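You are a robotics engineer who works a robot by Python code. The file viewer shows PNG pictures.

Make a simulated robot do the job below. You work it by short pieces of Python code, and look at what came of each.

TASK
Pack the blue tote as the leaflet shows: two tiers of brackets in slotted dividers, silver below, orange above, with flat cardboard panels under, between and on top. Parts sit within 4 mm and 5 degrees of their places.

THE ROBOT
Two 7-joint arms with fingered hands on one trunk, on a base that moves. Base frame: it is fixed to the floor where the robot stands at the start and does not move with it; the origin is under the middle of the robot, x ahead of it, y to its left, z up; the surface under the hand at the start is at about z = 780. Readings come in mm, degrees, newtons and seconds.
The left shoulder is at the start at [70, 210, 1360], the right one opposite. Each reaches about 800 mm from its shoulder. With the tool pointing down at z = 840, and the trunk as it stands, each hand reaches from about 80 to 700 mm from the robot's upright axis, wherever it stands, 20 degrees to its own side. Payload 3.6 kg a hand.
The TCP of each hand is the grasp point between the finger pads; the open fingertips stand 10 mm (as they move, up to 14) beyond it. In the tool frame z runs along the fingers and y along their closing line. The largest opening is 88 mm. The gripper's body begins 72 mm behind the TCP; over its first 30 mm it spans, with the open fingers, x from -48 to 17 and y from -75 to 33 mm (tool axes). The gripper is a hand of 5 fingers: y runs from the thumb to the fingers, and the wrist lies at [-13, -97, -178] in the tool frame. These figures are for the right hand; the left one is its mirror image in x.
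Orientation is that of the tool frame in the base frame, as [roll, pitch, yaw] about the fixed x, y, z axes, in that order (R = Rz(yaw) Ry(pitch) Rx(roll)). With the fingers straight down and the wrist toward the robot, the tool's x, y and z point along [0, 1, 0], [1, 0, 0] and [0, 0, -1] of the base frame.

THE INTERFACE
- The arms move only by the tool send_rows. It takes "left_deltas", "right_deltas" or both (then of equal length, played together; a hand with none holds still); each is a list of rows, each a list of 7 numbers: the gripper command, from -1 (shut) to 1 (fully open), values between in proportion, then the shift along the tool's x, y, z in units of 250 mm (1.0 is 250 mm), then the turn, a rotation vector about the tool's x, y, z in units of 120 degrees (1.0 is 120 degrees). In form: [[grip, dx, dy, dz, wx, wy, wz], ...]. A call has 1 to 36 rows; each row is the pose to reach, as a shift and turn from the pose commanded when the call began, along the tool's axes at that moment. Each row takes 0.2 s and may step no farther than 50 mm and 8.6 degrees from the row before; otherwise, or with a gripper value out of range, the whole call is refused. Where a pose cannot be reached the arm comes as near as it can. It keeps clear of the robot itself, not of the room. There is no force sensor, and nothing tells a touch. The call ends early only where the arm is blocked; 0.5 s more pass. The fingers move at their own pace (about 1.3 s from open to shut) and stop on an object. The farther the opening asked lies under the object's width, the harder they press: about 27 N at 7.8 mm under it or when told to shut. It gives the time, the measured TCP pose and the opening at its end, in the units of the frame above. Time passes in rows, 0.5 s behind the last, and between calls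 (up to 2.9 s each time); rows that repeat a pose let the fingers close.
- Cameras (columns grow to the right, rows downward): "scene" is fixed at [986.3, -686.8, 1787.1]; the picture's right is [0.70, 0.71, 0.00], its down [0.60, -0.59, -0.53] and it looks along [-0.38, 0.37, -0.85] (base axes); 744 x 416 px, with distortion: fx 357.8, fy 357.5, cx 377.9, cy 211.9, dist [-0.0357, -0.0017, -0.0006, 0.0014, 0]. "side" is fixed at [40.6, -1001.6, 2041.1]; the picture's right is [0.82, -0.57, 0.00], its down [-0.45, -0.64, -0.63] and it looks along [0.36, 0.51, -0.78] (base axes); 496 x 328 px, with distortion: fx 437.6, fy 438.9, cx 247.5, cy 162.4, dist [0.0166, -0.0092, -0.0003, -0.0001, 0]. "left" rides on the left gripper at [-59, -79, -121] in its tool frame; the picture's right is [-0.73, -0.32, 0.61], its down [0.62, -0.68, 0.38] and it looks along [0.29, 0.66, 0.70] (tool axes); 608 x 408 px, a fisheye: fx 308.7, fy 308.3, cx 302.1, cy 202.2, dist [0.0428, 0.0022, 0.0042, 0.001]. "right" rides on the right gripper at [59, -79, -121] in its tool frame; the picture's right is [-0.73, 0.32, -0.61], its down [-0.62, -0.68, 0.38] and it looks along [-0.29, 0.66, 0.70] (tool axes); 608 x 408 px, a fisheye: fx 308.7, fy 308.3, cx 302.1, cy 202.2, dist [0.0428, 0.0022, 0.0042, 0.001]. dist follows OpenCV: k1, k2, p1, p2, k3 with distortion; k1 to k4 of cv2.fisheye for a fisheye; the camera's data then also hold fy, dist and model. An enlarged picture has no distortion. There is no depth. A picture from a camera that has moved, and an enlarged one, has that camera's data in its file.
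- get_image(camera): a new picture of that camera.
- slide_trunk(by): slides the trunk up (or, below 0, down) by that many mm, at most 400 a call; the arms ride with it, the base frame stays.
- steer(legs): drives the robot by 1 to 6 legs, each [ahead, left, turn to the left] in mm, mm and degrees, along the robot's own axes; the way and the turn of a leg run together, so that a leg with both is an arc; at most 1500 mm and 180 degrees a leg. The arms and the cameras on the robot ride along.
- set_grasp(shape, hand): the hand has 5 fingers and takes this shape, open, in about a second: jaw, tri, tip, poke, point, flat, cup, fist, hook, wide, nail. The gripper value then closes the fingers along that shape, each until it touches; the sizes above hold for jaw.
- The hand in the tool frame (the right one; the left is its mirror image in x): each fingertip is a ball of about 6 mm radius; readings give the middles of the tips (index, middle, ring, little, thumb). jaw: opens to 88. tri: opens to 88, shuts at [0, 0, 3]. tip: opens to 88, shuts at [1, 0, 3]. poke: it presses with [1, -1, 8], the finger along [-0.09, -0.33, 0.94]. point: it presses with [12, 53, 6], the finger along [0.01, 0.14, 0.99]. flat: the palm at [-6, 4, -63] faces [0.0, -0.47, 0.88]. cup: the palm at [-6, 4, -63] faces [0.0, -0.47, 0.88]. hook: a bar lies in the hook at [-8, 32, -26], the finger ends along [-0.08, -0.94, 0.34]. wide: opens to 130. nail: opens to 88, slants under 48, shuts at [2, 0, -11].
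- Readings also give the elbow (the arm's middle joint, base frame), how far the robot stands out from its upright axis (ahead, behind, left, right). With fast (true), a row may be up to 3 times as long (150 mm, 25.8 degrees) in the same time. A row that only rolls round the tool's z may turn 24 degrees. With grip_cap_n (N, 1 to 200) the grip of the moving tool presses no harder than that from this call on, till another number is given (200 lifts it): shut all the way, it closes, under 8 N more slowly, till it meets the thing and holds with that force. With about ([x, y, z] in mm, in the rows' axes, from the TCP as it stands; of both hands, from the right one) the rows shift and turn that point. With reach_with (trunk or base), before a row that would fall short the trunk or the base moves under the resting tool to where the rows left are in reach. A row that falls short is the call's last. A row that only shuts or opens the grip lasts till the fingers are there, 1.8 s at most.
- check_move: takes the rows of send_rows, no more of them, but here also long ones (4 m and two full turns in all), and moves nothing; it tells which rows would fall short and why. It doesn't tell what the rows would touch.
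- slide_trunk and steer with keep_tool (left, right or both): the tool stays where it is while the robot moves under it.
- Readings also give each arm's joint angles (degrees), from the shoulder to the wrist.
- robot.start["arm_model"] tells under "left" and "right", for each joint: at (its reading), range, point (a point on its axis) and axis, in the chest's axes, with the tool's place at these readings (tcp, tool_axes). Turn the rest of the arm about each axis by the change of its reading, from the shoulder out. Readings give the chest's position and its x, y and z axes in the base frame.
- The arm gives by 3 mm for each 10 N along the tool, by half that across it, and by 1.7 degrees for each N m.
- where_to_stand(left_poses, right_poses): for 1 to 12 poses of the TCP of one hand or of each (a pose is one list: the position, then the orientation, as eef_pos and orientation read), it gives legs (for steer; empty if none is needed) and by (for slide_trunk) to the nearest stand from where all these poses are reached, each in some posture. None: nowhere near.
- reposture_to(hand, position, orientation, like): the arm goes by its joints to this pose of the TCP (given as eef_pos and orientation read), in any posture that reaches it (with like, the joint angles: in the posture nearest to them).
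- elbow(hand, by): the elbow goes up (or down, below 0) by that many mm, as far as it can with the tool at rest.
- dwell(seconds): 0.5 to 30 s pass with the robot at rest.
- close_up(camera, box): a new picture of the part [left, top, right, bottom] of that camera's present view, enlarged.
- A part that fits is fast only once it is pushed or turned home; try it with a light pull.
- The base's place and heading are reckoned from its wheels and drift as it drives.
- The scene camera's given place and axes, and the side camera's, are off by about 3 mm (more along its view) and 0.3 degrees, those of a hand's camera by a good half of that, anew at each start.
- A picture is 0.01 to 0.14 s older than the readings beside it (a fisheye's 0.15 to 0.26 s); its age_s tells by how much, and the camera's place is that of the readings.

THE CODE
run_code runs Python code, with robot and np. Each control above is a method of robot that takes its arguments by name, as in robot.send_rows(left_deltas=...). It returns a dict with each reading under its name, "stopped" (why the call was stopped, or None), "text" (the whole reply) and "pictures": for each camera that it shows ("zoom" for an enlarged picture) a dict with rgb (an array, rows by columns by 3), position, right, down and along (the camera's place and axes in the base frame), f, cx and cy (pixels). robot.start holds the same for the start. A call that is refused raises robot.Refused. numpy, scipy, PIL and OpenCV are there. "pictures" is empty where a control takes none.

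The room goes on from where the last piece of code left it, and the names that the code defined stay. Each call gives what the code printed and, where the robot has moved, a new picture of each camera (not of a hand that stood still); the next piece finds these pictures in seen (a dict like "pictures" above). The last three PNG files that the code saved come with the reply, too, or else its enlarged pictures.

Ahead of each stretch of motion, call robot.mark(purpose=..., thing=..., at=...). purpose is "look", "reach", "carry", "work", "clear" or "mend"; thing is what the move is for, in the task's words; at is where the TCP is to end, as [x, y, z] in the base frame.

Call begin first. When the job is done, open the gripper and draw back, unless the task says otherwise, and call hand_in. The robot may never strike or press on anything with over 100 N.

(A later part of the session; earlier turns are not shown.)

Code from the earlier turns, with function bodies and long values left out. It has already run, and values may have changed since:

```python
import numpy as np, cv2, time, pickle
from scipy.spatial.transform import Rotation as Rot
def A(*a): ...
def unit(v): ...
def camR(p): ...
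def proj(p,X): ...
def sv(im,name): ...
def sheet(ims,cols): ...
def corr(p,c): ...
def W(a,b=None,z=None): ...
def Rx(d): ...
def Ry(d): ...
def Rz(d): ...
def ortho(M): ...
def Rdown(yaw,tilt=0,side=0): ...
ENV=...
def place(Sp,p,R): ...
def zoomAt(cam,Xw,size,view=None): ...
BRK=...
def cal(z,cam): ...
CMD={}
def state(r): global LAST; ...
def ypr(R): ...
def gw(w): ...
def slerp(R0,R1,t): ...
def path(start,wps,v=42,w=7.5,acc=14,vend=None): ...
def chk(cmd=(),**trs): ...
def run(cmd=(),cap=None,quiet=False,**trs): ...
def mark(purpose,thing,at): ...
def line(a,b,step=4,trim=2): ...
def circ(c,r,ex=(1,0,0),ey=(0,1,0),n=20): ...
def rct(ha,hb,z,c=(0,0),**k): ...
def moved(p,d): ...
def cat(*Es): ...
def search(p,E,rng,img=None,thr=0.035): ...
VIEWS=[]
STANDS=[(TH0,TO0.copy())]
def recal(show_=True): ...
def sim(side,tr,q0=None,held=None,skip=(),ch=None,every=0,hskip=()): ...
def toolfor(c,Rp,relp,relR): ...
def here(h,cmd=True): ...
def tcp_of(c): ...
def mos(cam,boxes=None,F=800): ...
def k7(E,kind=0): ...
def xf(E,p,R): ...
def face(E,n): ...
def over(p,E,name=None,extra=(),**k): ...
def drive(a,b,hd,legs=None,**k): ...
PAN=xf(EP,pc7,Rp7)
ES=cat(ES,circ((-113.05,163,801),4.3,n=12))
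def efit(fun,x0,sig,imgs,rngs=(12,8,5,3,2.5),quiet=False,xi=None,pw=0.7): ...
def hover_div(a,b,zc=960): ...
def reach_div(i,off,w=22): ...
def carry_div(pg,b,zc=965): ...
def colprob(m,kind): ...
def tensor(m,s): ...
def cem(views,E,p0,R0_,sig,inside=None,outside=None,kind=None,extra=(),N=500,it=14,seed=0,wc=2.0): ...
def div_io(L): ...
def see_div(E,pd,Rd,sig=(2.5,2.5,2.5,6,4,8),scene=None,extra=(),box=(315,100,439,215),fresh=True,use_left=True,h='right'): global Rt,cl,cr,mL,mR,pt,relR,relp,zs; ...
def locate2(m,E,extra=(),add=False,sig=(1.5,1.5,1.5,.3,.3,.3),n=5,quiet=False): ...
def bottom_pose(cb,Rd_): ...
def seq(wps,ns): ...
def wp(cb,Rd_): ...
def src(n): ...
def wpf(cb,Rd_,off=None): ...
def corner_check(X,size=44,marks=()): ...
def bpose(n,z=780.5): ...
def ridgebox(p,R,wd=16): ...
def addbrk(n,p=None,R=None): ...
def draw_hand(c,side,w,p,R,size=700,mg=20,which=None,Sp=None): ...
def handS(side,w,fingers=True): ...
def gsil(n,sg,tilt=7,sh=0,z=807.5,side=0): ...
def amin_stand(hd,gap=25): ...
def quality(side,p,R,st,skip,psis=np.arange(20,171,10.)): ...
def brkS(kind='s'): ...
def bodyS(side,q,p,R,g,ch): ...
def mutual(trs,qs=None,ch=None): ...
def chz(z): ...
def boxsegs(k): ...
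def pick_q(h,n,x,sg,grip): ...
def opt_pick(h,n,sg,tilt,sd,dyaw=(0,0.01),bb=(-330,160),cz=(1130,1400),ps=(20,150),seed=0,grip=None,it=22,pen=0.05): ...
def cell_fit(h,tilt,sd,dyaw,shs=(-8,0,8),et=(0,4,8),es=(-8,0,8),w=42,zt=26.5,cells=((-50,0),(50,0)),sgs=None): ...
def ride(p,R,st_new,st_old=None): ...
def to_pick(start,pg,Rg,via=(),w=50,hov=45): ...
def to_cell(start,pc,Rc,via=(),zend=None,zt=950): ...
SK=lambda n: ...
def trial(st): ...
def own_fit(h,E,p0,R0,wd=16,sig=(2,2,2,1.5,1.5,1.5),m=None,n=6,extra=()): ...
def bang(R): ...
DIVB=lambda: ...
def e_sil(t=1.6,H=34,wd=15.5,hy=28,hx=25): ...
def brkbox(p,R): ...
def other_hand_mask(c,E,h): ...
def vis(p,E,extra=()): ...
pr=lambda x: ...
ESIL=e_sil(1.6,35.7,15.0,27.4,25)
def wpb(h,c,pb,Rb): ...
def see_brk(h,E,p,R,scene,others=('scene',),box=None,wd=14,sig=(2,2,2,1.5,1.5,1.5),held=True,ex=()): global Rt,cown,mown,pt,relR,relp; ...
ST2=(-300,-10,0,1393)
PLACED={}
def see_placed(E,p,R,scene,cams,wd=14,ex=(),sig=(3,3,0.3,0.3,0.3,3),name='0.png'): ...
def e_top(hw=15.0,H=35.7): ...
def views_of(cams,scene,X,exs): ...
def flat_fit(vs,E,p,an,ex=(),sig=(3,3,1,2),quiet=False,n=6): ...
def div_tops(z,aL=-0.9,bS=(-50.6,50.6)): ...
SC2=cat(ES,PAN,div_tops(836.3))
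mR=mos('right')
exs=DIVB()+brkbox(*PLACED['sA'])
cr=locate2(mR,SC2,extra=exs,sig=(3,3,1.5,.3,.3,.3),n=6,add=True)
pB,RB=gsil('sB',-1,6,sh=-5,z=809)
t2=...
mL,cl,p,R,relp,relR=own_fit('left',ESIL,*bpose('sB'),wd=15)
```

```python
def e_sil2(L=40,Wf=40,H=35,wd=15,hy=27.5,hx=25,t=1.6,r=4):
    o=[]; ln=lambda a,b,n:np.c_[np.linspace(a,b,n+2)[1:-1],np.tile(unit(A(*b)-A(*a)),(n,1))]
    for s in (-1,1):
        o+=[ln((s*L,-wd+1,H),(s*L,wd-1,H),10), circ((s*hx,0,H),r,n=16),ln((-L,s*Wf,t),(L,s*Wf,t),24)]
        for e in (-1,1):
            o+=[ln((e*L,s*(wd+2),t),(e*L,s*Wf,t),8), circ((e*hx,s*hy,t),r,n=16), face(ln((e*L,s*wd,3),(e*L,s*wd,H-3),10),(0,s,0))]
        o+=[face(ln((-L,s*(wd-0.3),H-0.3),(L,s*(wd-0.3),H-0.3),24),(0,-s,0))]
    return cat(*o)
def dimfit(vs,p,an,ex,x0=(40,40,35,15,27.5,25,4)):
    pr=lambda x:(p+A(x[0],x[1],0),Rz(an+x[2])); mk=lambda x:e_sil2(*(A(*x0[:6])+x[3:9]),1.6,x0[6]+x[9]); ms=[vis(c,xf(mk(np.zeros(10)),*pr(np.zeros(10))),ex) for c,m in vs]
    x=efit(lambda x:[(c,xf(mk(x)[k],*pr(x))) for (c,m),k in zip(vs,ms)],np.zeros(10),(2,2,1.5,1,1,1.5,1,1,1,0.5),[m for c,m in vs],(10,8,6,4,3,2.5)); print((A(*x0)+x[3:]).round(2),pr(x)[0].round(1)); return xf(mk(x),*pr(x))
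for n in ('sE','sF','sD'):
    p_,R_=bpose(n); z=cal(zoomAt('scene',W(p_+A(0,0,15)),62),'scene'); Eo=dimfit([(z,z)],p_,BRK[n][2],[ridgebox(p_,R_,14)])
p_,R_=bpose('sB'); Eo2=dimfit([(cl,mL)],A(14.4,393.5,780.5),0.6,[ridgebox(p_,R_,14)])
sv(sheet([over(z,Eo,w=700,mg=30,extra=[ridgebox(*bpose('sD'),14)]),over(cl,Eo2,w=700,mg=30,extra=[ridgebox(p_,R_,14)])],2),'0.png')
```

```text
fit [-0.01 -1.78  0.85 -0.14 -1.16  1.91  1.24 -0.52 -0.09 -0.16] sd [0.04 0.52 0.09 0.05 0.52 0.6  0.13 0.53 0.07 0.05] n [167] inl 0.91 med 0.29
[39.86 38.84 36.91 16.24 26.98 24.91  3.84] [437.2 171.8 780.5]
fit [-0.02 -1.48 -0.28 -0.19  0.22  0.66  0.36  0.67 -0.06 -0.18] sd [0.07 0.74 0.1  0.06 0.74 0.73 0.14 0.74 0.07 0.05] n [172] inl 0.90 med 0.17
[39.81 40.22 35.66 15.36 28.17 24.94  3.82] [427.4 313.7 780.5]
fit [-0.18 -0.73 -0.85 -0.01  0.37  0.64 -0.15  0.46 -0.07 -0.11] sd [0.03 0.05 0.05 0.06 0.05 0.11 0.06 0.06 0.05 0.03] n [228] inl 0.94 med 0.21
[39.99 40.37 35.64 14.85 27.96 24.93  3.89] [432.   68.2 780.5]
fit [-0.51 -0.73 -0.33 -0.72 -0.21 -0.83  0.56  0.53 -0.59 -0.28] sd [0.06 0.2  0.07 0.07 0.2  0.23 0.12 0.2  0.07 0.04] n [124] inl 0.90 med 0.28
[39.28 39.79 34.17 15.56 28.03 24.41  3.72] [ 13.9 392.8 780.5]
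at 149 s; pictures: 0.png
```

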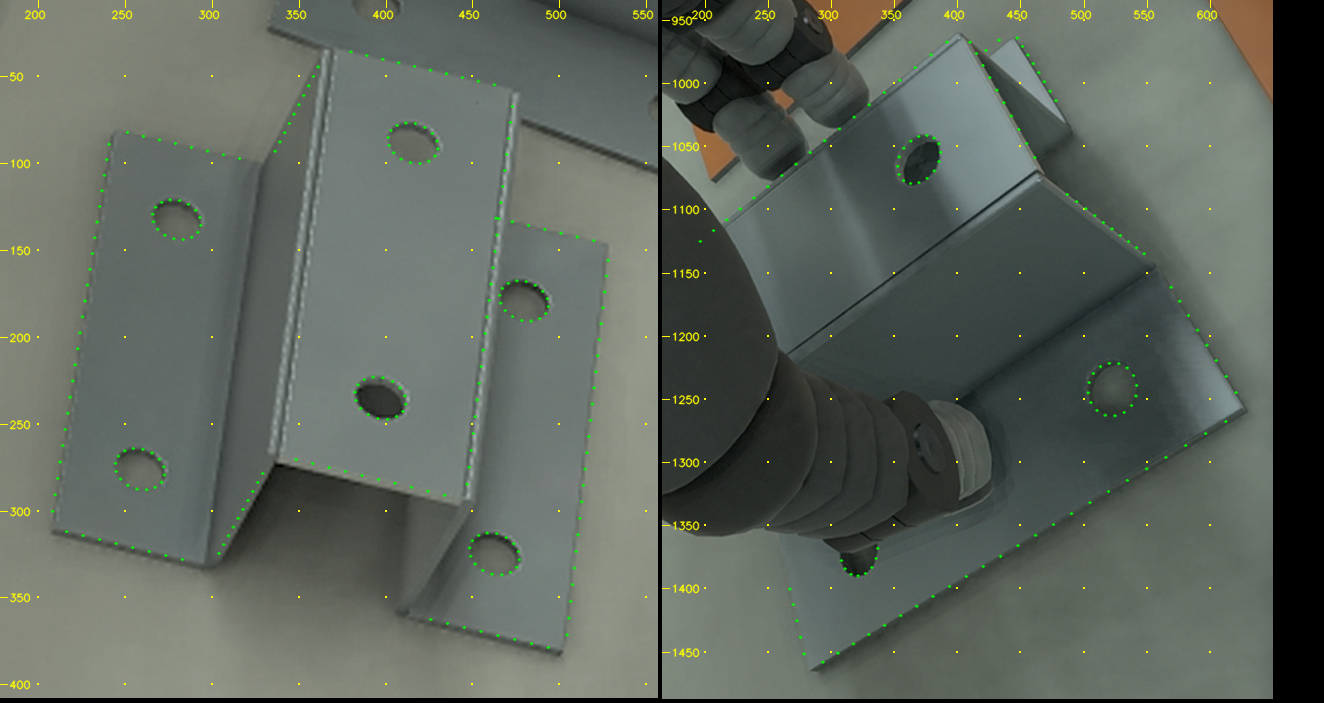

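```python
ESIL=e_sil2(40,40.1,35.5,15.3,28,25,1.6,3.85); ETOP=e_top(15.3,35.5)
p0,R0=CMD['left']; p0=p0+A(0.5,-0.7,-1.5)
r=run(cmd=('left',),left=[(p0,R0,gw(46)),(p0,R0,-1)],cap=10)
mL,cl,p,R,relp,relR=own_fit('left',ESIL,A(15,392.5,779),Rz(0.6),wd=15)
print(p.round(1),bang(R).round(1),'TCP in bracket',(-relR.T@relp).round(1),ypr(relR.T).round(1),LAST['left_fingertips'])
for k in ('sB','sBf'): ENV.pop(k)
HELD=place(brkS(),relp,relR)
ph,Rh=toolfor(A(49,-96,849),Rx(-0.5),relp,relR)
t4=path(here('left',True),[dict(p=p0+A(0,0,30),v=16,r=12),dict(p=p0+A(0,-70,150),r=70),dict(p=A(ph[0],ph[1]+5,955),R=Rh,r=36),dict(p=ph,v=24)])
qL2=sim('left',t4,held=HELD,hskip=('table',),every=3); mutual({'right':[here('right')],'left':t4})
```

```text
t 150.1 stopped None stand [-297.6  -16.3    0.3 1393.2]
  left [ 11.  393.7 807.4] [-89.    5.8  -0.3] w 28.0 q [  14.   49.  -46.   42.  120.  -69. -135.] psi 99
   err [ 1.5  1.1 -0.1] [0.2  0.3  0.13]
scores [104, 104, 103, 102, 101, 41] fit [-0.19  2.13  0.68 -0.01 -0.54 -0.65] sd [0.06 0.06 0.12 0.18 0.09 0.07] n [129] inl 0.86 med 0.32
[ 14.8 394.6 779.7] [-0.1 -0.   0.5] TCP in bracket [-5.  -2.  27.9] [-89.1   6.   -0.5] [[-8.3, 18.7, 3.7], [6.8, 18.8, 3.5], [20.9, -6.3, -49.2], [29.4, -7.5, -54.1], [0.6, -20.4, 1.8]]
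left 19 rows arm (60.5, 'fence')@0 self (108.8, 'chest')@18 hand (16.1, 'toteF')@18 held (5.0, 'rib2')@16 short 0.0 psi [100, 106, 101, 80, 58, 43, 42] end [ 23.  16. -67.  83.  58. -44. -44.]
    0 [ 10. 393. 820.] ((60.5, 'fence'), (207.1, 'chest'), (29.4, 'table'), (26.5, 'oCf')) [  12.   52.  -46.   48.  121.  -68. -132.]
    3 [ 10. 359. 894.] ((88.3, 'fence'), (234.5, 'chest'), (91.9, 'oD'), (61.9, 'oD')) [   5.   67.  -44.   78.  123.  -58. -116.]
    6 [ 15. 261. 957.] ((79.1, 'fence'), (241.3, 'chest'), (100.7, 'toteL'), (67.5, 'toteL')) [  8.  72. -47. 104. 112. -47. -91.]
    9 [ 25. 139. 956.] ((116.4, 'fence'), (220.4, 'chest'), (45.5, 'toteL'), (26.3, 'toteL')) [ 16.  58. -55. 112.  86. -46. -62.]
    12 [ 35.  17. 956.] ((162.4, 'toteL'), (175.6, 'chest'), (70.9, 'toteF'), (30.0, 'rib1')) [ 22.  39. -61. 110.  65. -51. -41.]
    15 [ 44. -92. 934.] ((143.4, 'rib1'), (120.5, 'chest'), (50.9, 'toteF'), (7.5, 'rib2')) [ 25.  20. -66.  96.  55. -52. -35.]
    18 [ 44. -98. 877.] ((85.7, 'rib1'), (108.8, 'chest'), (16.1, 'toteF'), (5.0, 'rib2')) [ 23.  16. -67.  83.  58. -44. -44.]
arms apart 129 @15 [310, 310, 310, 310, 310, 306, 227, 150, 131, 137]
at 150 s; pictures: scene, left, side, 631_zoom.png, 632_zoom.png, 633_zoom.png
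```

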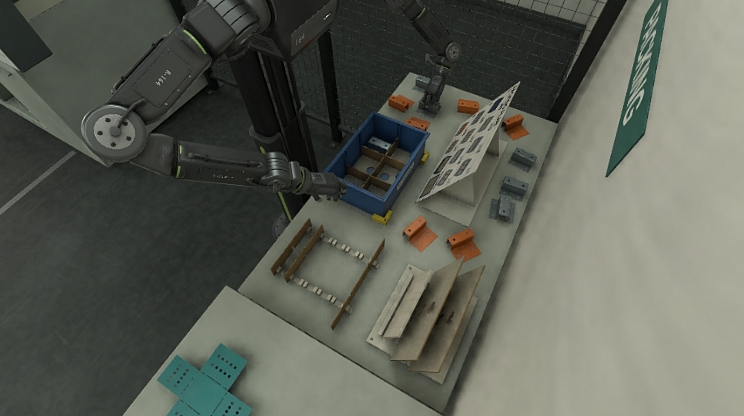

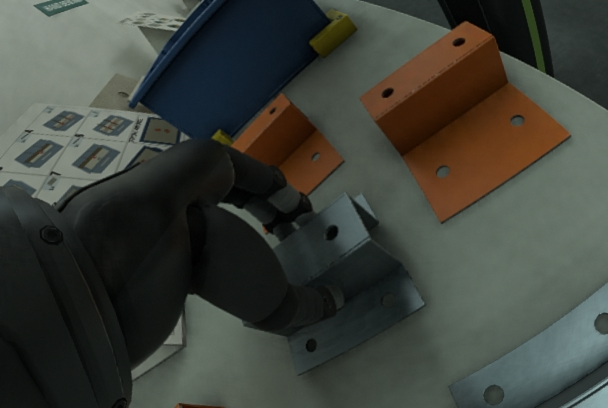

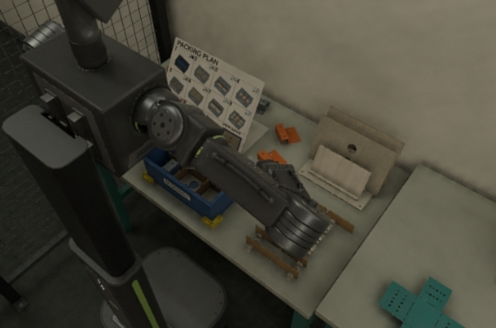

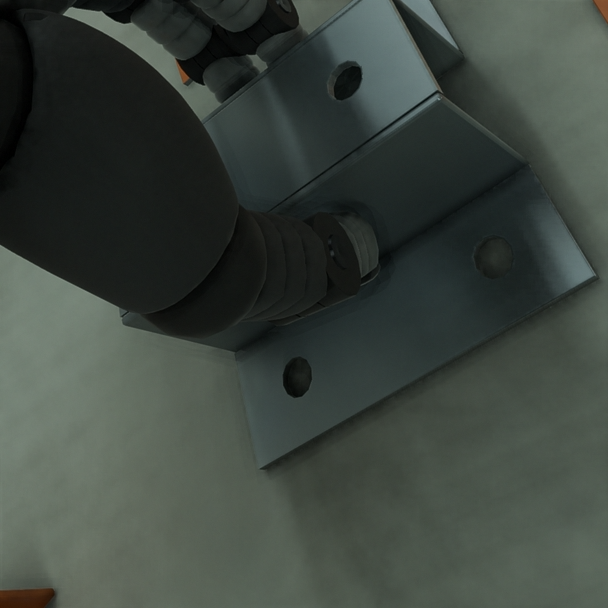

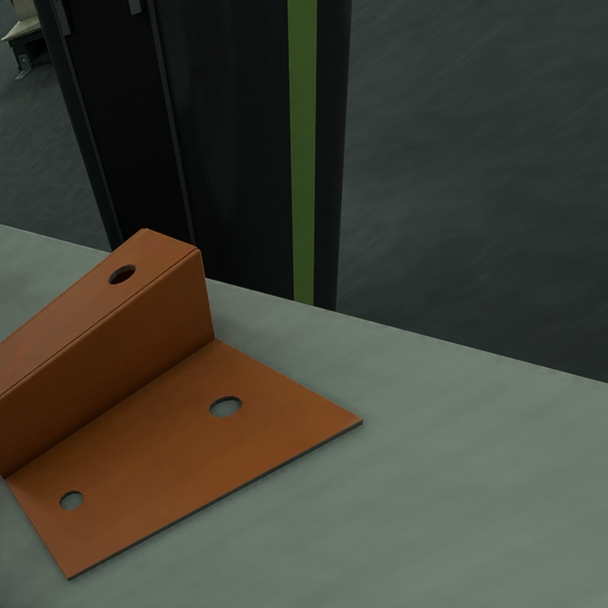

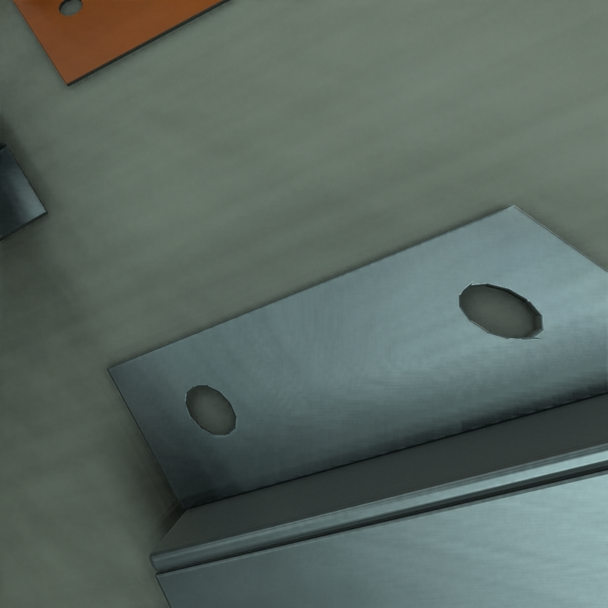

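```python
ph,Rh=toolfor(A(48,-98,849),Rx(-0.5),relp,relR)
t4=path(here('left',True),[dict(p=p0+A(0,0,30),v=16,r=12),dict(p=p0+A(0,-70,150),r=70),dict(p=A(ph[0],ph[1]+2,958),R=Rh,r=34),dict(p=ph,v=24)])
mark('carry','silver bracket',A(45,-101,816))
r=run(cmd=('left',),left=t4)
def exb(): return [b for n in PLACED for b in brkbox(*PLACED[n])] if TIER==1 else [b for n in PLACED if n[0]=='o' for b in orbox(*PLACED[n])]
TIER=1
p,R=see_brk('left',ESIL,A(48,-98,849),np.eye(3),SC2,others=('right','scene'),ex=exb())
```

```text
t 154.7 stopped None stand [-297.6  -16.3    0.3 1391.6]
  left [  45.  -100.   877.2] [-89.2   6.4  -0.5] w 26.4 q [ 24.  16. -69.  84.  58. -43. -43.] psi 44
   err [ 2.1 -0.2  0.3] [ 0.09 -0.05 -0.12]
cam [ 0.34  1.39 -0.58  0.13  0.25 -0.06] score 262 of 362
cam [-0.93 -0.27 -0.08  0.07 -0.13  0.04] score 371 of 491
scores [142, 140, 139, 111, 107] fit [-0.88  0.03 -0.49 -0.66  2.48  0.36] sd [0.05 0.06 0.08 0.19 0.08 0.06] n [125, 63, 38] inl 0.63 med 0.68
true-cmd [-0.3  1.3 -0.8] bracket [ 46.7 -96.7 847.7] [ 0.2 -1.1 -2.7] TCP in it [-5.4 -2.3 28.1] [-89.7   5.4   2. ]
at 155 s; pictures: scene, left, side, 0.png
```

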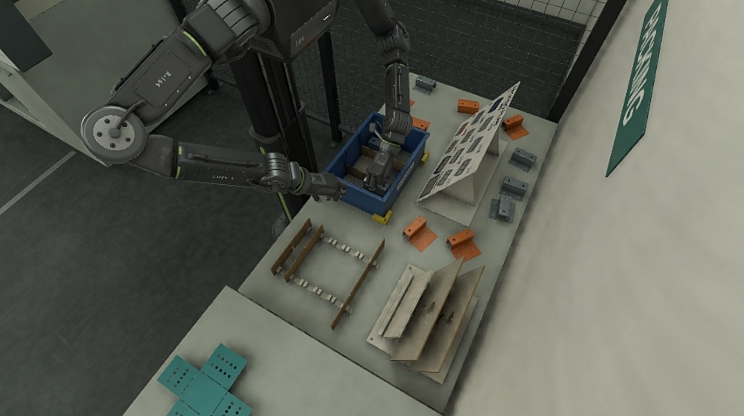

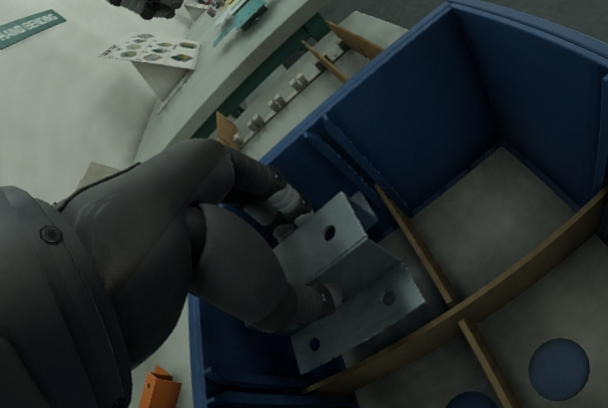

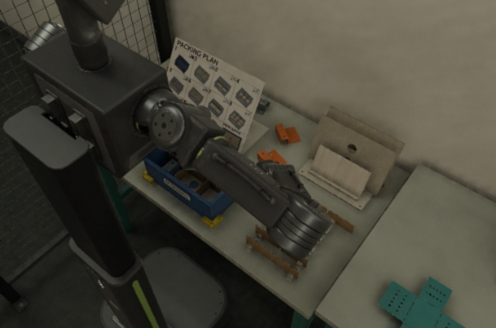

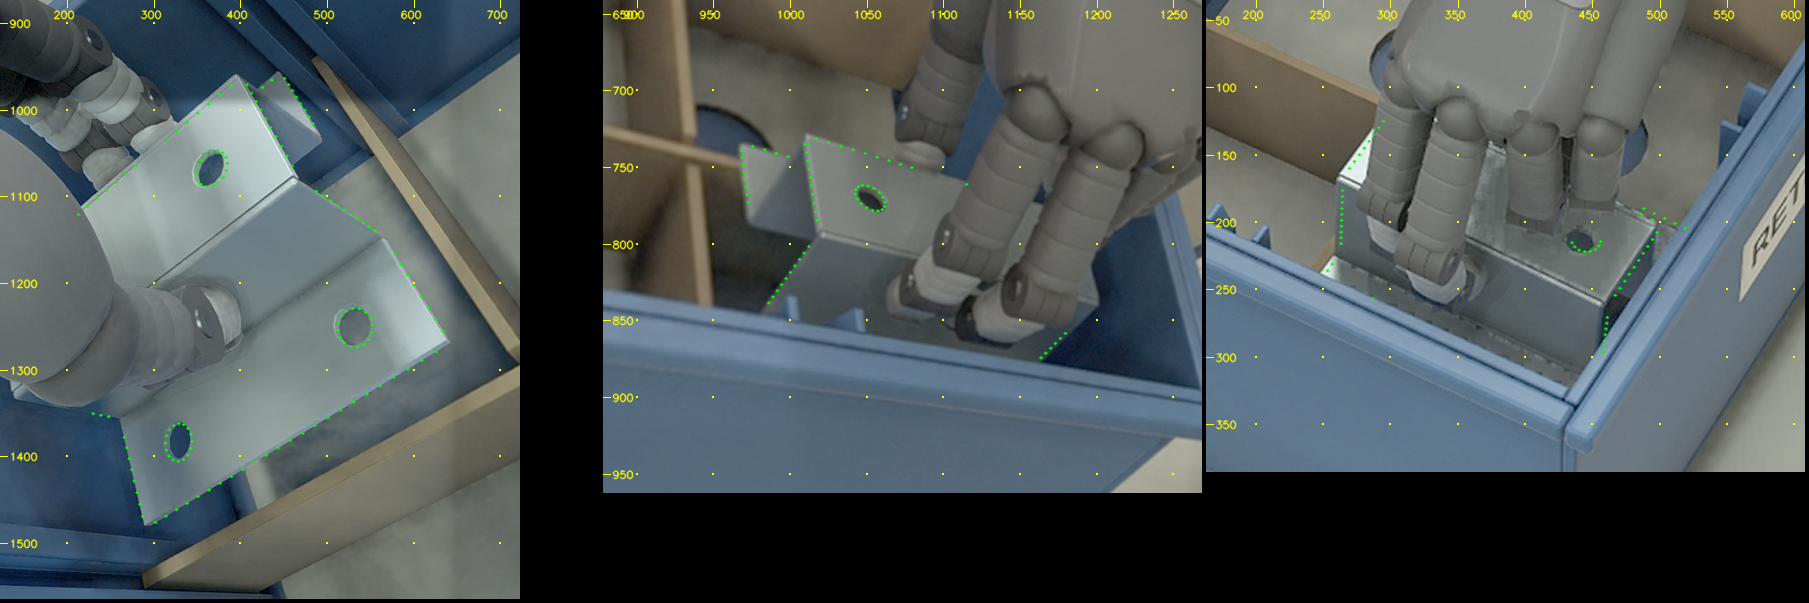

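```python
w1=wpb('left',cown,A(50,-100.3,836),Rx(-0.8)@Ry(0.5)); w2=wpb('left',cown,A(50.4,-100.6,788.3),Rx(-0.6)@Ry(0.4))
tr=path(here('left',True),[dict(p=w1[0],R=w1[1],r=5,v=12),dict(p=w2[0],R=w2[1],v=16)],acc=8)
sim('left',[(p_,R_,gw(32)) for p_,R_,g in tr],skip=('floor',))
r=run(cmd=('left',),left=tr)
p,R=see_brk('left',ESIL,A(50.4,-100.6,788.3),np.eye(3),SC2,others=(),ex=exb(),sig=(1,1,1,1,1.5,1))
```

```text
left 6 rows arm (32.6, 'rib1')@5 self (93.2, 'chest')@5 hand (1.2, 'toteR')@5 held - short 0.0 psi [43, 43, 43, 43, 43, 42] end [ 23.  11. -71.  69.  63. -35. -55.]
t 156.3 stopped None stand [-297.6  -16.3    0.3 1391.6]
  left [  45.  -105.2  818.8] [-89.3   6.    1.6] w 26.4 q [ 23.  11. -71.  69.  63. -35. -55.] psi 43
   err [-0.5 -1.2  1.5] [0.   0.18 0.18]
cam [-0.54  0.91 -0.03  0.34 -0.31 -0.28] score 177 of 221
scores [51, 51, 50, 42, 35] fit [-1.73  1.07  2.5  -0.    1.15 -1.52] sd [0.15 0.15 0.18 0.21 0.14 0.17] n [84] inl 0.67 med 0.46
true-cmd [ 0.9 -0.4  0.7] bracket [  50.  -101.5  792.3] [-1.3 -1.2 -1.4] TCP in it [-4.1 -3.5 25.6] [-88.3   5.4   3.1]
at 156 s; pictures: scene, left, side, 0.png
```

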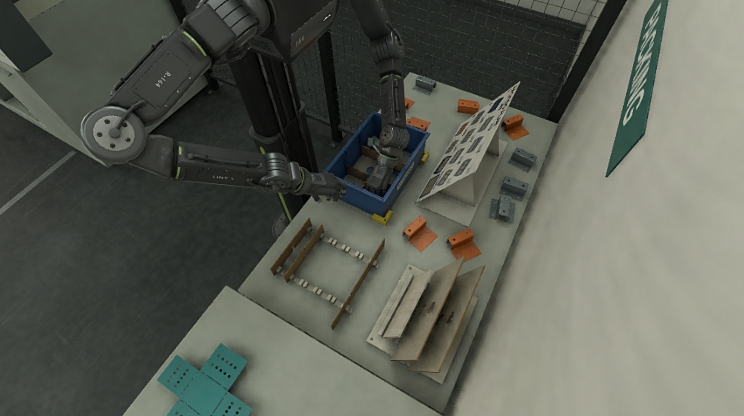

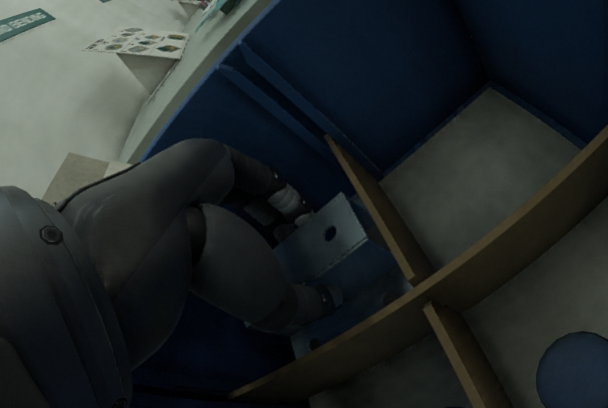

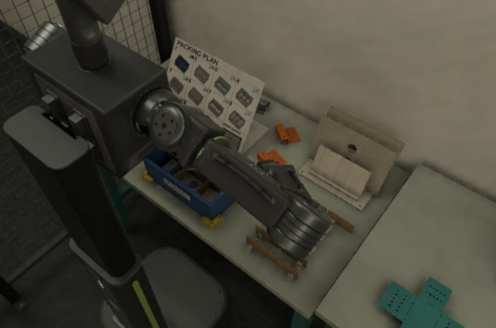

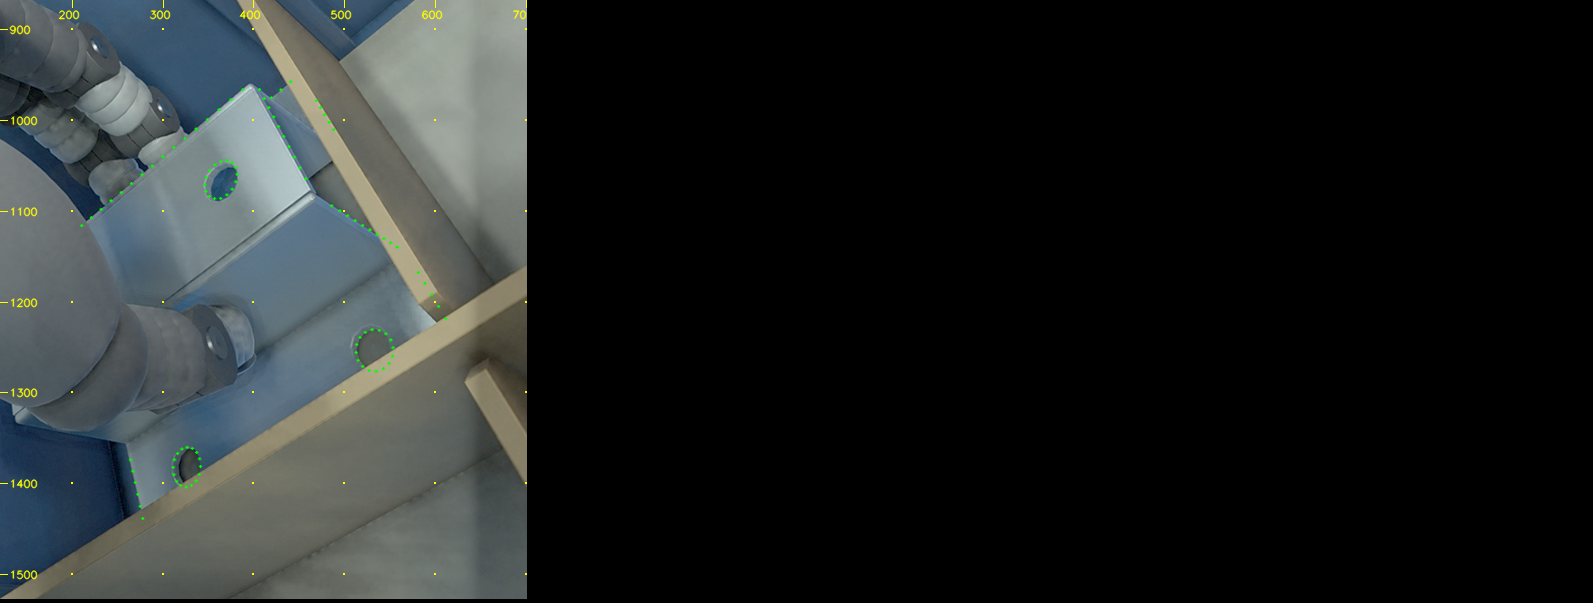

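```python
p0,R0=CMD['left']; p1_=p0+A(-0.5,1.7,-2.2)
r=run(cmd=('left',),left=[(p1_,R0,-1),(p1_,R0,gw(40))],quiet=True)
tr=path(here('left',True),[dict(p=p1_+A(0,0,30),v=16,r=10),dict(p=p1_+A(0,30,135),R=Rdown(-80,5))])
mark('clear','silver bracket',tr[-1][0])
r=run(cmd=('left',),left=tr)
def check_cell(n,E,p,cams,scene,wd=14,an=0,name='0.png'):
    exs=DIVB()+exb(); vs=views_of(cams,scene,p+A(0,0,20),exs+brkbox(p,np.eye(3))); ex=exs+[ridgebox(p,Rz(an),wd)]
    pp,RR=flat_fit(vs,E,p,an,ex)
    for v in vs:
        if vis(v[0],xf(E,pp,RR),ex).sum()>20: flat_fit([v],E,pp,bang(RR)[0],ex,sig=(1.5,1.5,0.01,1),n=3)
    sv(sheet([over(c,xf(E,pp,RR),w=620,mg=70,extra=ex,gamma=0.55) for c,m in vs if vis(c,xf(E,pp,RR),ex).sum()>5],3),name); return pp,RR
p,R=check_cell('sB',ESIL,A(50.4,-100.6,788.3),('left','right'),SC2)
```

```text
t 160.0 stopped None stand [-297.6  -16.3    0.3 1391.6]
  left [ 45.  -74.  948.8] [-80.    4.9   0. ] w 39.8 q [ 22.  23. -63. 105.  44. -54. -21.] psi 42
   err [ 0.  -1.8 -1.3] [0.1  0.02 0.03]
cam [ 1.73  0.84  0.72  0.04  0.09 -0.1 ] score 424 of 550
cam [-1.19 -0.21  0.22  0.11 -0.11  0.05] score 417 of 560
flat [  47.7 -100.7  789.6] 0.1 [178, 178, 178, 173, 102, 86]
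flat [  47.7 -100.7  789.6] 0.1 [142, 142, 138]
flat [  47.4 -100.6  789.6] -0.2 [38, 38, 38]
at 160 s; pictures: scene, left, side, 0.png
```

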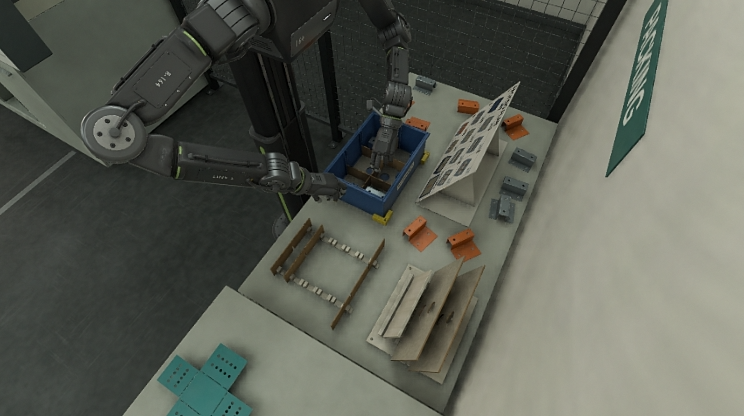

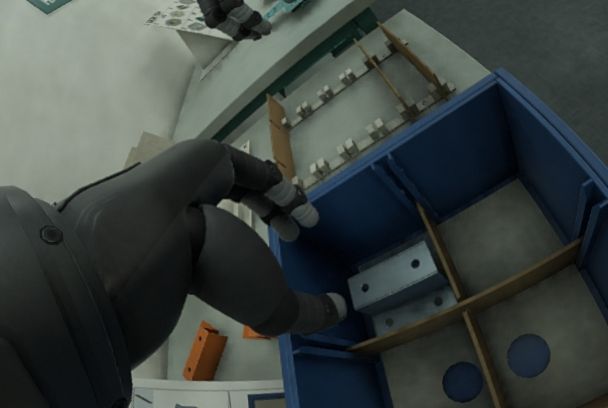

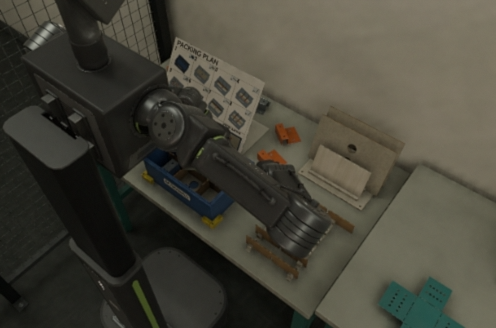

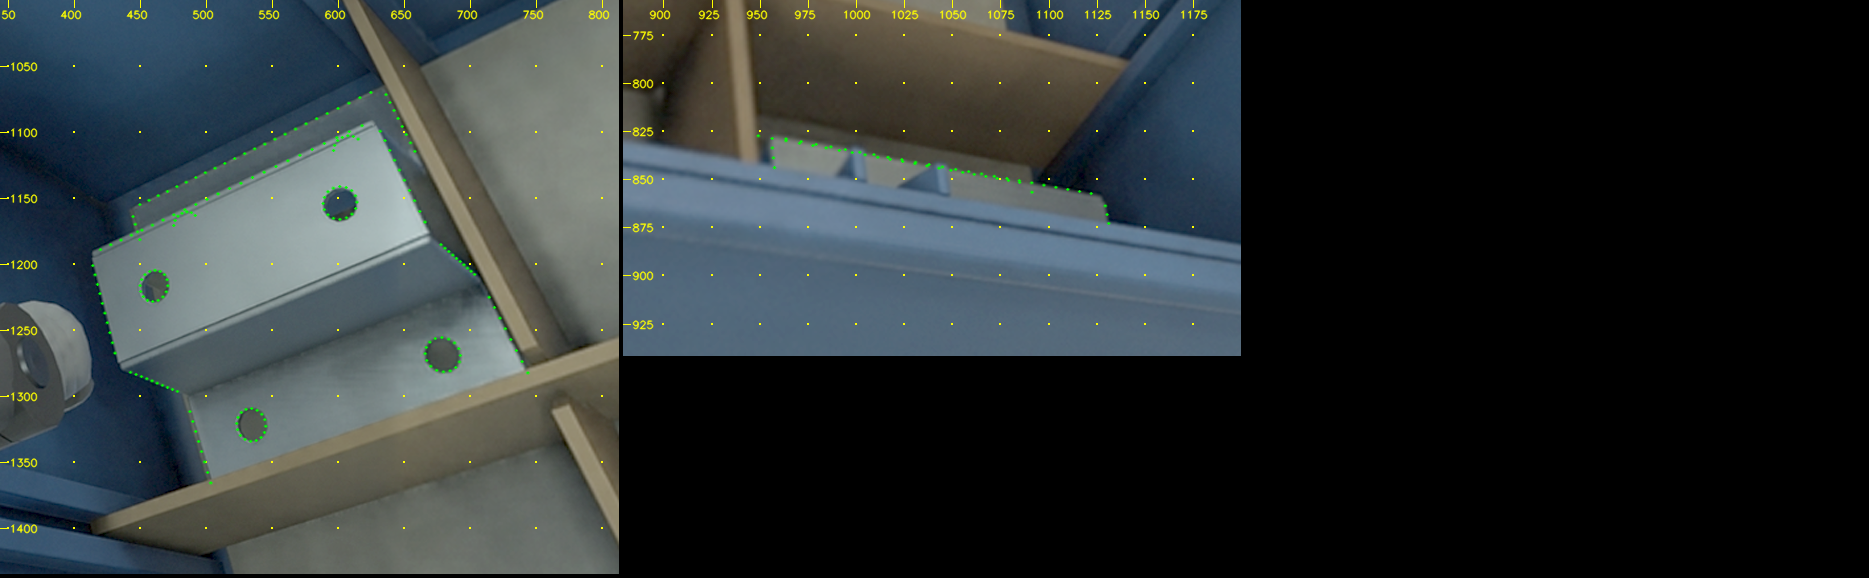

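```python
exs=DIVB()+exb()+brkbox(p,R)
zs=cal(zoomAt('scene',W(0,0,830),124),'scene')
E=SC2[vis(zs,SC2,exs)]
x=efit(lambda x:[(moved(zs,x),E)],np.zeros(4),(2,2,2,.3),[zs],(6,4,3,2.5)); zs2=moved(zs,x); zs2['cam']='scene'
for c in (zs,zs2):
    flat_fit([(c,zs)],ETOP,A(48,-100.7,788.3),0,DIVB(),sig=(2,2,0.01,1)); flat_fit([(c,zs)],ETOP,A(-50,102,788.3),0,DIVB(),sig=(2,2,0.01,1))
mL=mos('left'); cl=locate2(mL,SC2,extra=exs)
print('joint'); flat_fit([(zs2,zs),(cl,mL)],ESIL,A(48,-100.7,788.3),0,DIVB()+[ridgebox(p,R,14)],sig=(2,2,2,1))
H,Wd=zs['rgb'].shape[:2]
sv(over(zs2,cat(SC2,xf(ETOP,p,R)),w=1400,mg=20,extra=DIVB()),'0.png')
sv(over(cl,cat(SC2,k7(rct(100,150,784.3,step=5)),xf(ESIL,p,R)),w=1400,mg=20,extra=DIVB()+[ridgebox(p,R,14)],gamma=0.55),'1.png')
```

```text
fit [ 1.17  1.17 -0.14  0.22] sd [0.17 0.31 0.43 0.03] n [427] inl 0.87 med 0.26
flat [  46.7 -101.3  788.3] -0.4 [42, 41, 40, 40, 40, 40]
flat [-51.  102.  788.3] -0.2 [27, 27, 27, 27, 27, 27]
flat [  48.3 -100.   788.3] 0.1 [44, 44, 44, 44, 44, 43]
flat [-50.1 102.8 788.3] -0.2 [25, 25, 25, 25, 25, 25]
cam [ 1.79  0.8   0.71  0.04  0.08 -0.09] score 411 of 539
joint
flat [  47.8 -100.9  789.1] 0.2 [187, 186, 186, 186, 184, 99]
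at 160 s; pictures: 0.png, 1.png
```

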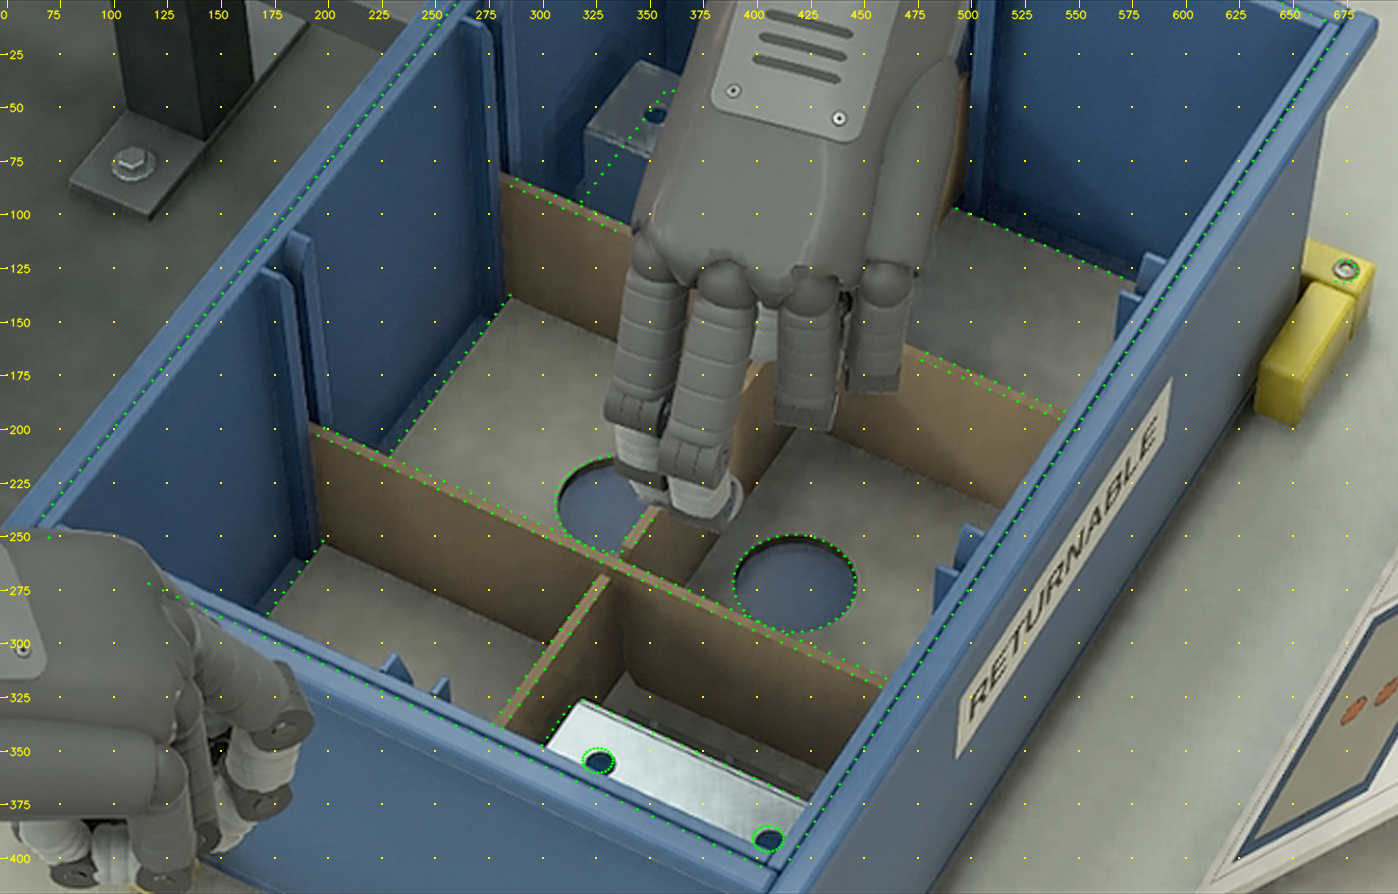

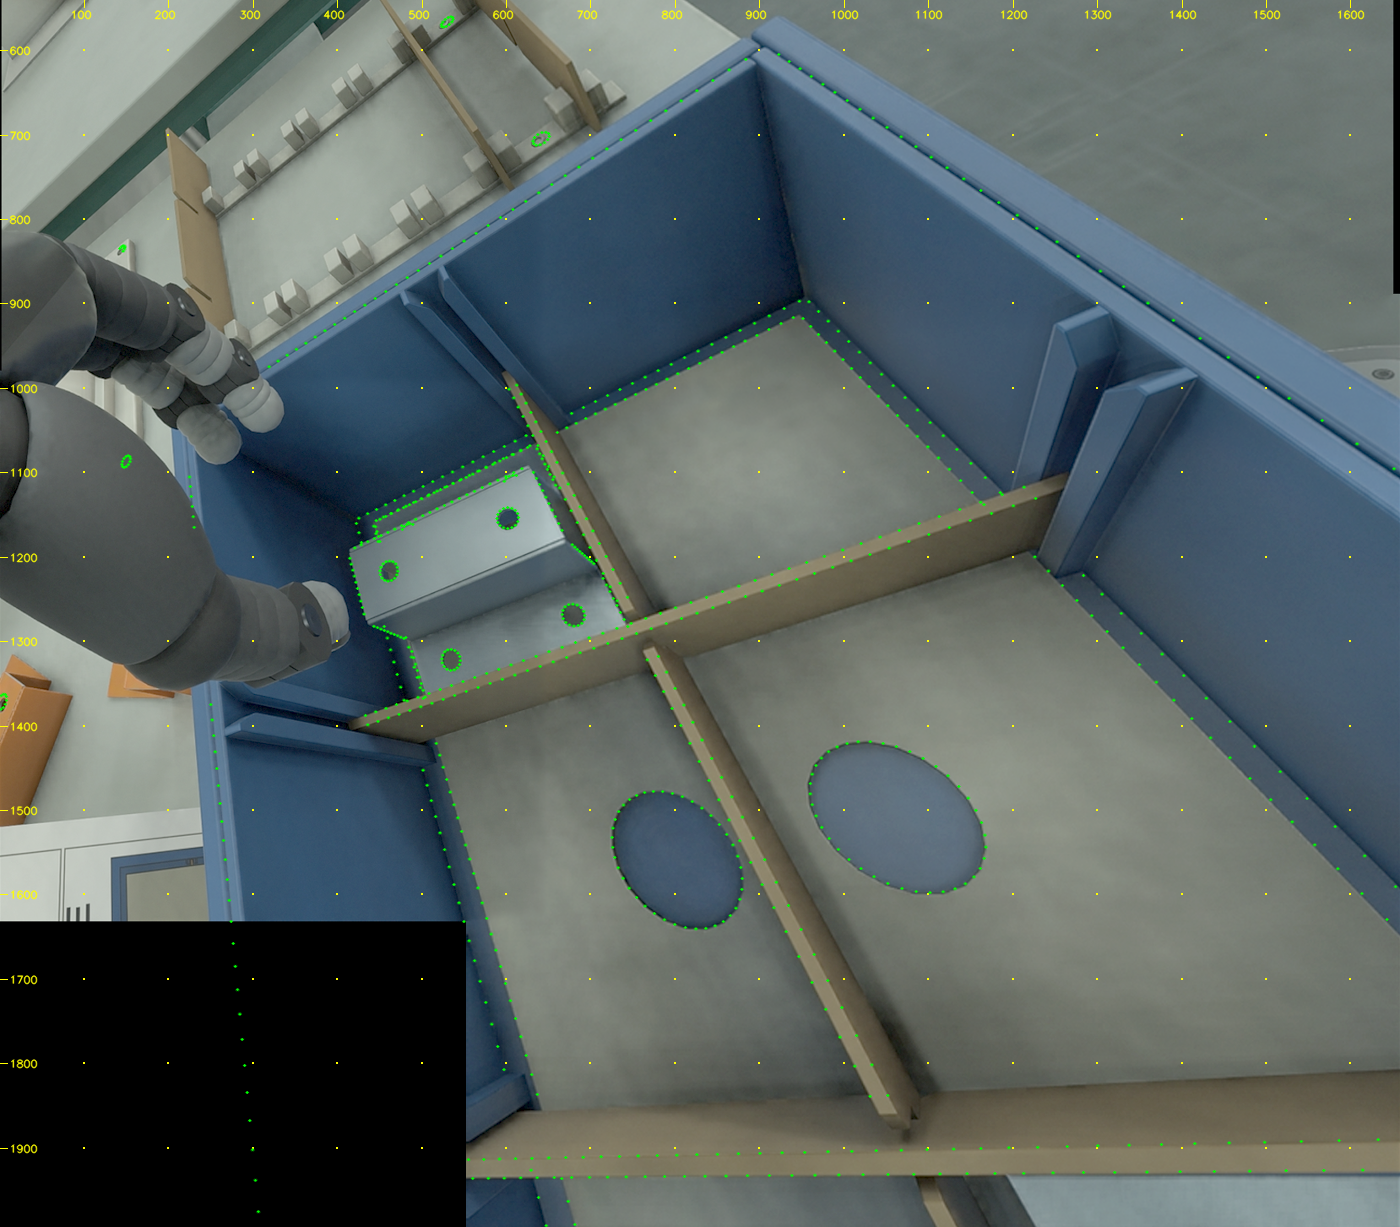

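```python
PLACED['sB']=(A(48,-100.8,788.3),Rz(0.1)); addbrk('sB',*PLACED['sB'])
MASKARMS=False
sv(over(cown,cat(SC2,k7(rct(100,150,784.3,step=5))),w=1400,mg=20,extra=DIVB()+brkbox(*PLACED['sB']),gamma=0.5),'0.png')
MASKARMS=True
```

```text
at 160 s; pictures: 0.png
```

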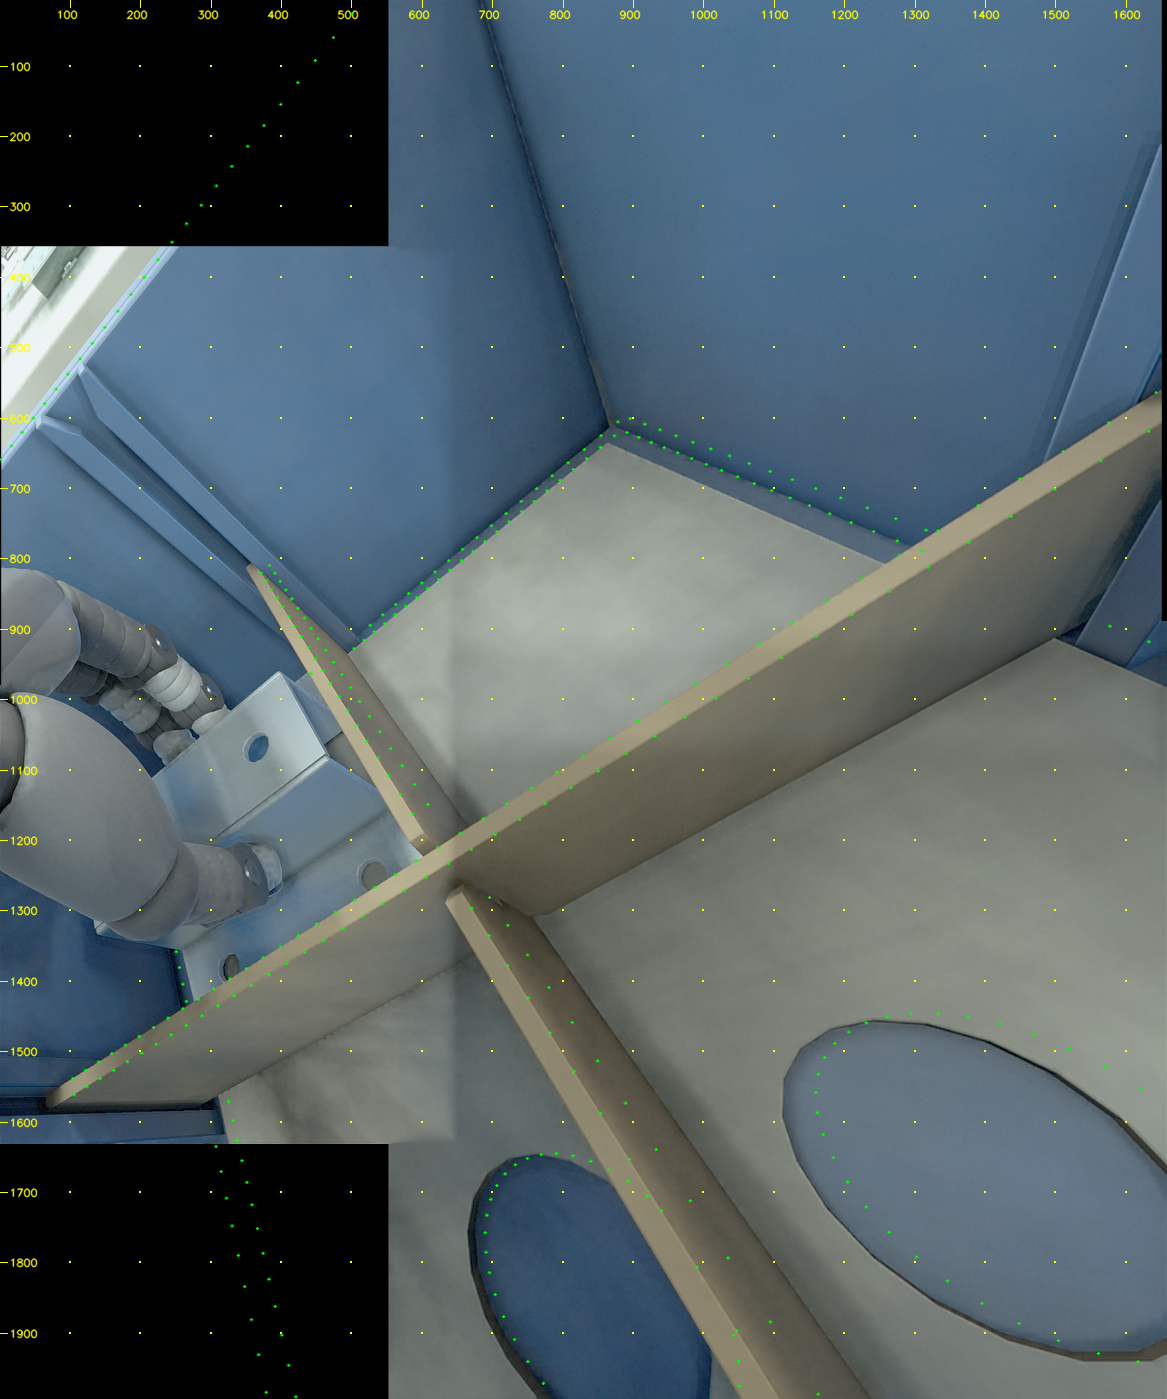

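```python
def locate2(m,E,extra=(),add=False,sig=(1.8,1.8,1.8,.3,.3,.3),n=8,quiet=False):
    b=cal(m,m['cam']); E=E[vis(b,E,extra)]; g=np.random.default_rng(1); res=[]; sig=np.array(sig,float)
    for k in range(n):
        late=k>=n*0.6; xi=(max(res,key=lambda t:t[0])[1]+g.normal(size=6)*sig*0.6) if late else g.normal(size=6)*sig*(k>0)
        x=efit(lambda x:[(corr(b,x),E)],np.zeros(6),sig,[m],(30,20,12,8,5,3,2.5) if k%2==0 else (12,8,5,3,2.5),True,xi=xi,pw=1.5); c=corr(b,x)
        ok,tg,nn=search(c,E,4,m); r=((proj(c,E[:,:3])-tg)*nn).sum(1); s=(ok*np.exp(-0.5*(r/1.6)**2)).sum()-1.1*((x/sig)**2).sum(); res.append((s,x))
    res.sort(key=lambda t:-t[0]); x=res[0][1]; c=corr(b,x)
    if not quiet: print('cam',x.round(2),'scores',[int(t[0]) for t in res[:5]],'of',len(E))
    if add:
        C=np.diag(A(.9,.9,.9,.15,.15,.15)**2); VIEWS.append(dict(cam=m['cam'],st=len(STANDS)-1,p=np.array(m['position']),R=ortho(camR(m)),P=c['position'],Q=ortho(camR(c)),L=np.linalg.cholesky(np.linalg.inv(C)).T))
    return c
MASKARMS=False
c2=locate2(mown,SC2,extra=DIVB()+exb())
print(tcp_of(c2)[0]-tcp_of(cown)[0]); flat_fit([(c2,mown)],ESIL,A(48,-101,790),0,DIVB()+[ridgebox(*PLACED['sB'],14)],sig=(2,2,1,1))
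sv(over(c2,cat(SC2),w=1000,mg=20,extra=DIVB()+exb(),gamma=0.5),'0.png')
MASKARMS=True
pC,RC=gsil('sC',1,6,sh=-1,z=808)
t5=path(here('left',True),[dict(p=A(30,230,955),R=Rdown(0,5),r=110),dict(p=pC+A(8,-25,85),R=Rdown(78,6),g=gw(50),r=45),dict(p=pC+A(0,0,32),R=RC,r=10),dict(p=pC,v=14)],w=8)
qL3=sim('left',t5,skip=SK('sC')+('legL',),every=3); chk(cmd=('left',),left=t5);
```

```text
cam [ 0.49 -1.51 -2.19  0.24  0.02 -0.32] scores [213, 212, 203, 198, 198] of 700
[-3.45  0.66  1.04]
flat [  49.3 -102.7  789.6] 0.8 [55, 55, 44, 34, 29, 17]
left 25 rows arm (101.2, 'oD')@24 self (100.6, 'chest')@21 hand (40.8, 'toteL')@7 held - short 0.1 psi [42, 44, 51, 55, 52, 44, 39] end [-21.  13.  23.  82. -26. -56.  85.]
    0 [ 45. -62. 950.] ((167.7, 'toteL'), (136.2, 'chest'), (57.7, 'toteF'), (999, '')) [ 20.  25. -62. 107.  42. -53. -19.]
    3 [ 41.  16. 952.] ((169.9, 'ribL'), (143.3, 'chest'), (56.5, 'toteF'), (999, '')) [  6.  35. -51. 118.  26. -51.  -0.]
    6 [ 36. 107. 953.] ((166.7, 'toteL'), (133.5, 'chest'), (46.2, 'ribL'), (999, '')) [-12.  41. -35. 126.  11. -49.  20.]
    9 [ 30. 196. 953.] ((166.0, 'fence'), (147.6, 'chest'), (49.0, 'toteL'), (999, '')) [-29.  40. -18. 129.  -0. -50.  37.]
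    12 [ 14. 280. 943.] ((168.8, 'toteN'), (156.5, 'chest'), (110.4, 'toteL'), (999, '')) [-39.  33.  -4. 128.  -8. -52.  49.]
    15 [-11. 360. 924.] ((167.5, 'toteN'), (127.0, 'chest'), (101.0, 'oD'), (999, '')) [-41.  23.   7. 122. -14. -55.  59.]
    18 [-36. 439. 905.] ((181.4, 'toteL'), (107.1, 'chest'), (96.9, 'oD'), (999, '')) [-36.  17.  17. 114. -16. -60.  68.]
    21 [-58. 508. 854.] ((146.1, 'oD'), (100.6, 'chest'), (70.0, 'fence'), (999, '')) [-26.  14.  24.  95. -21. -62.  79.]
    24 [-60. 515. 808.] ((101.2, 'oD'), (100.8, 'chest'), (63.5, 'fence'), (999, '')) [-21.  13.  23.  82. -26. -56.  85.]
check(25 rows): every row is in reach
at 160 s; pictures: scene, side, 0.png
```

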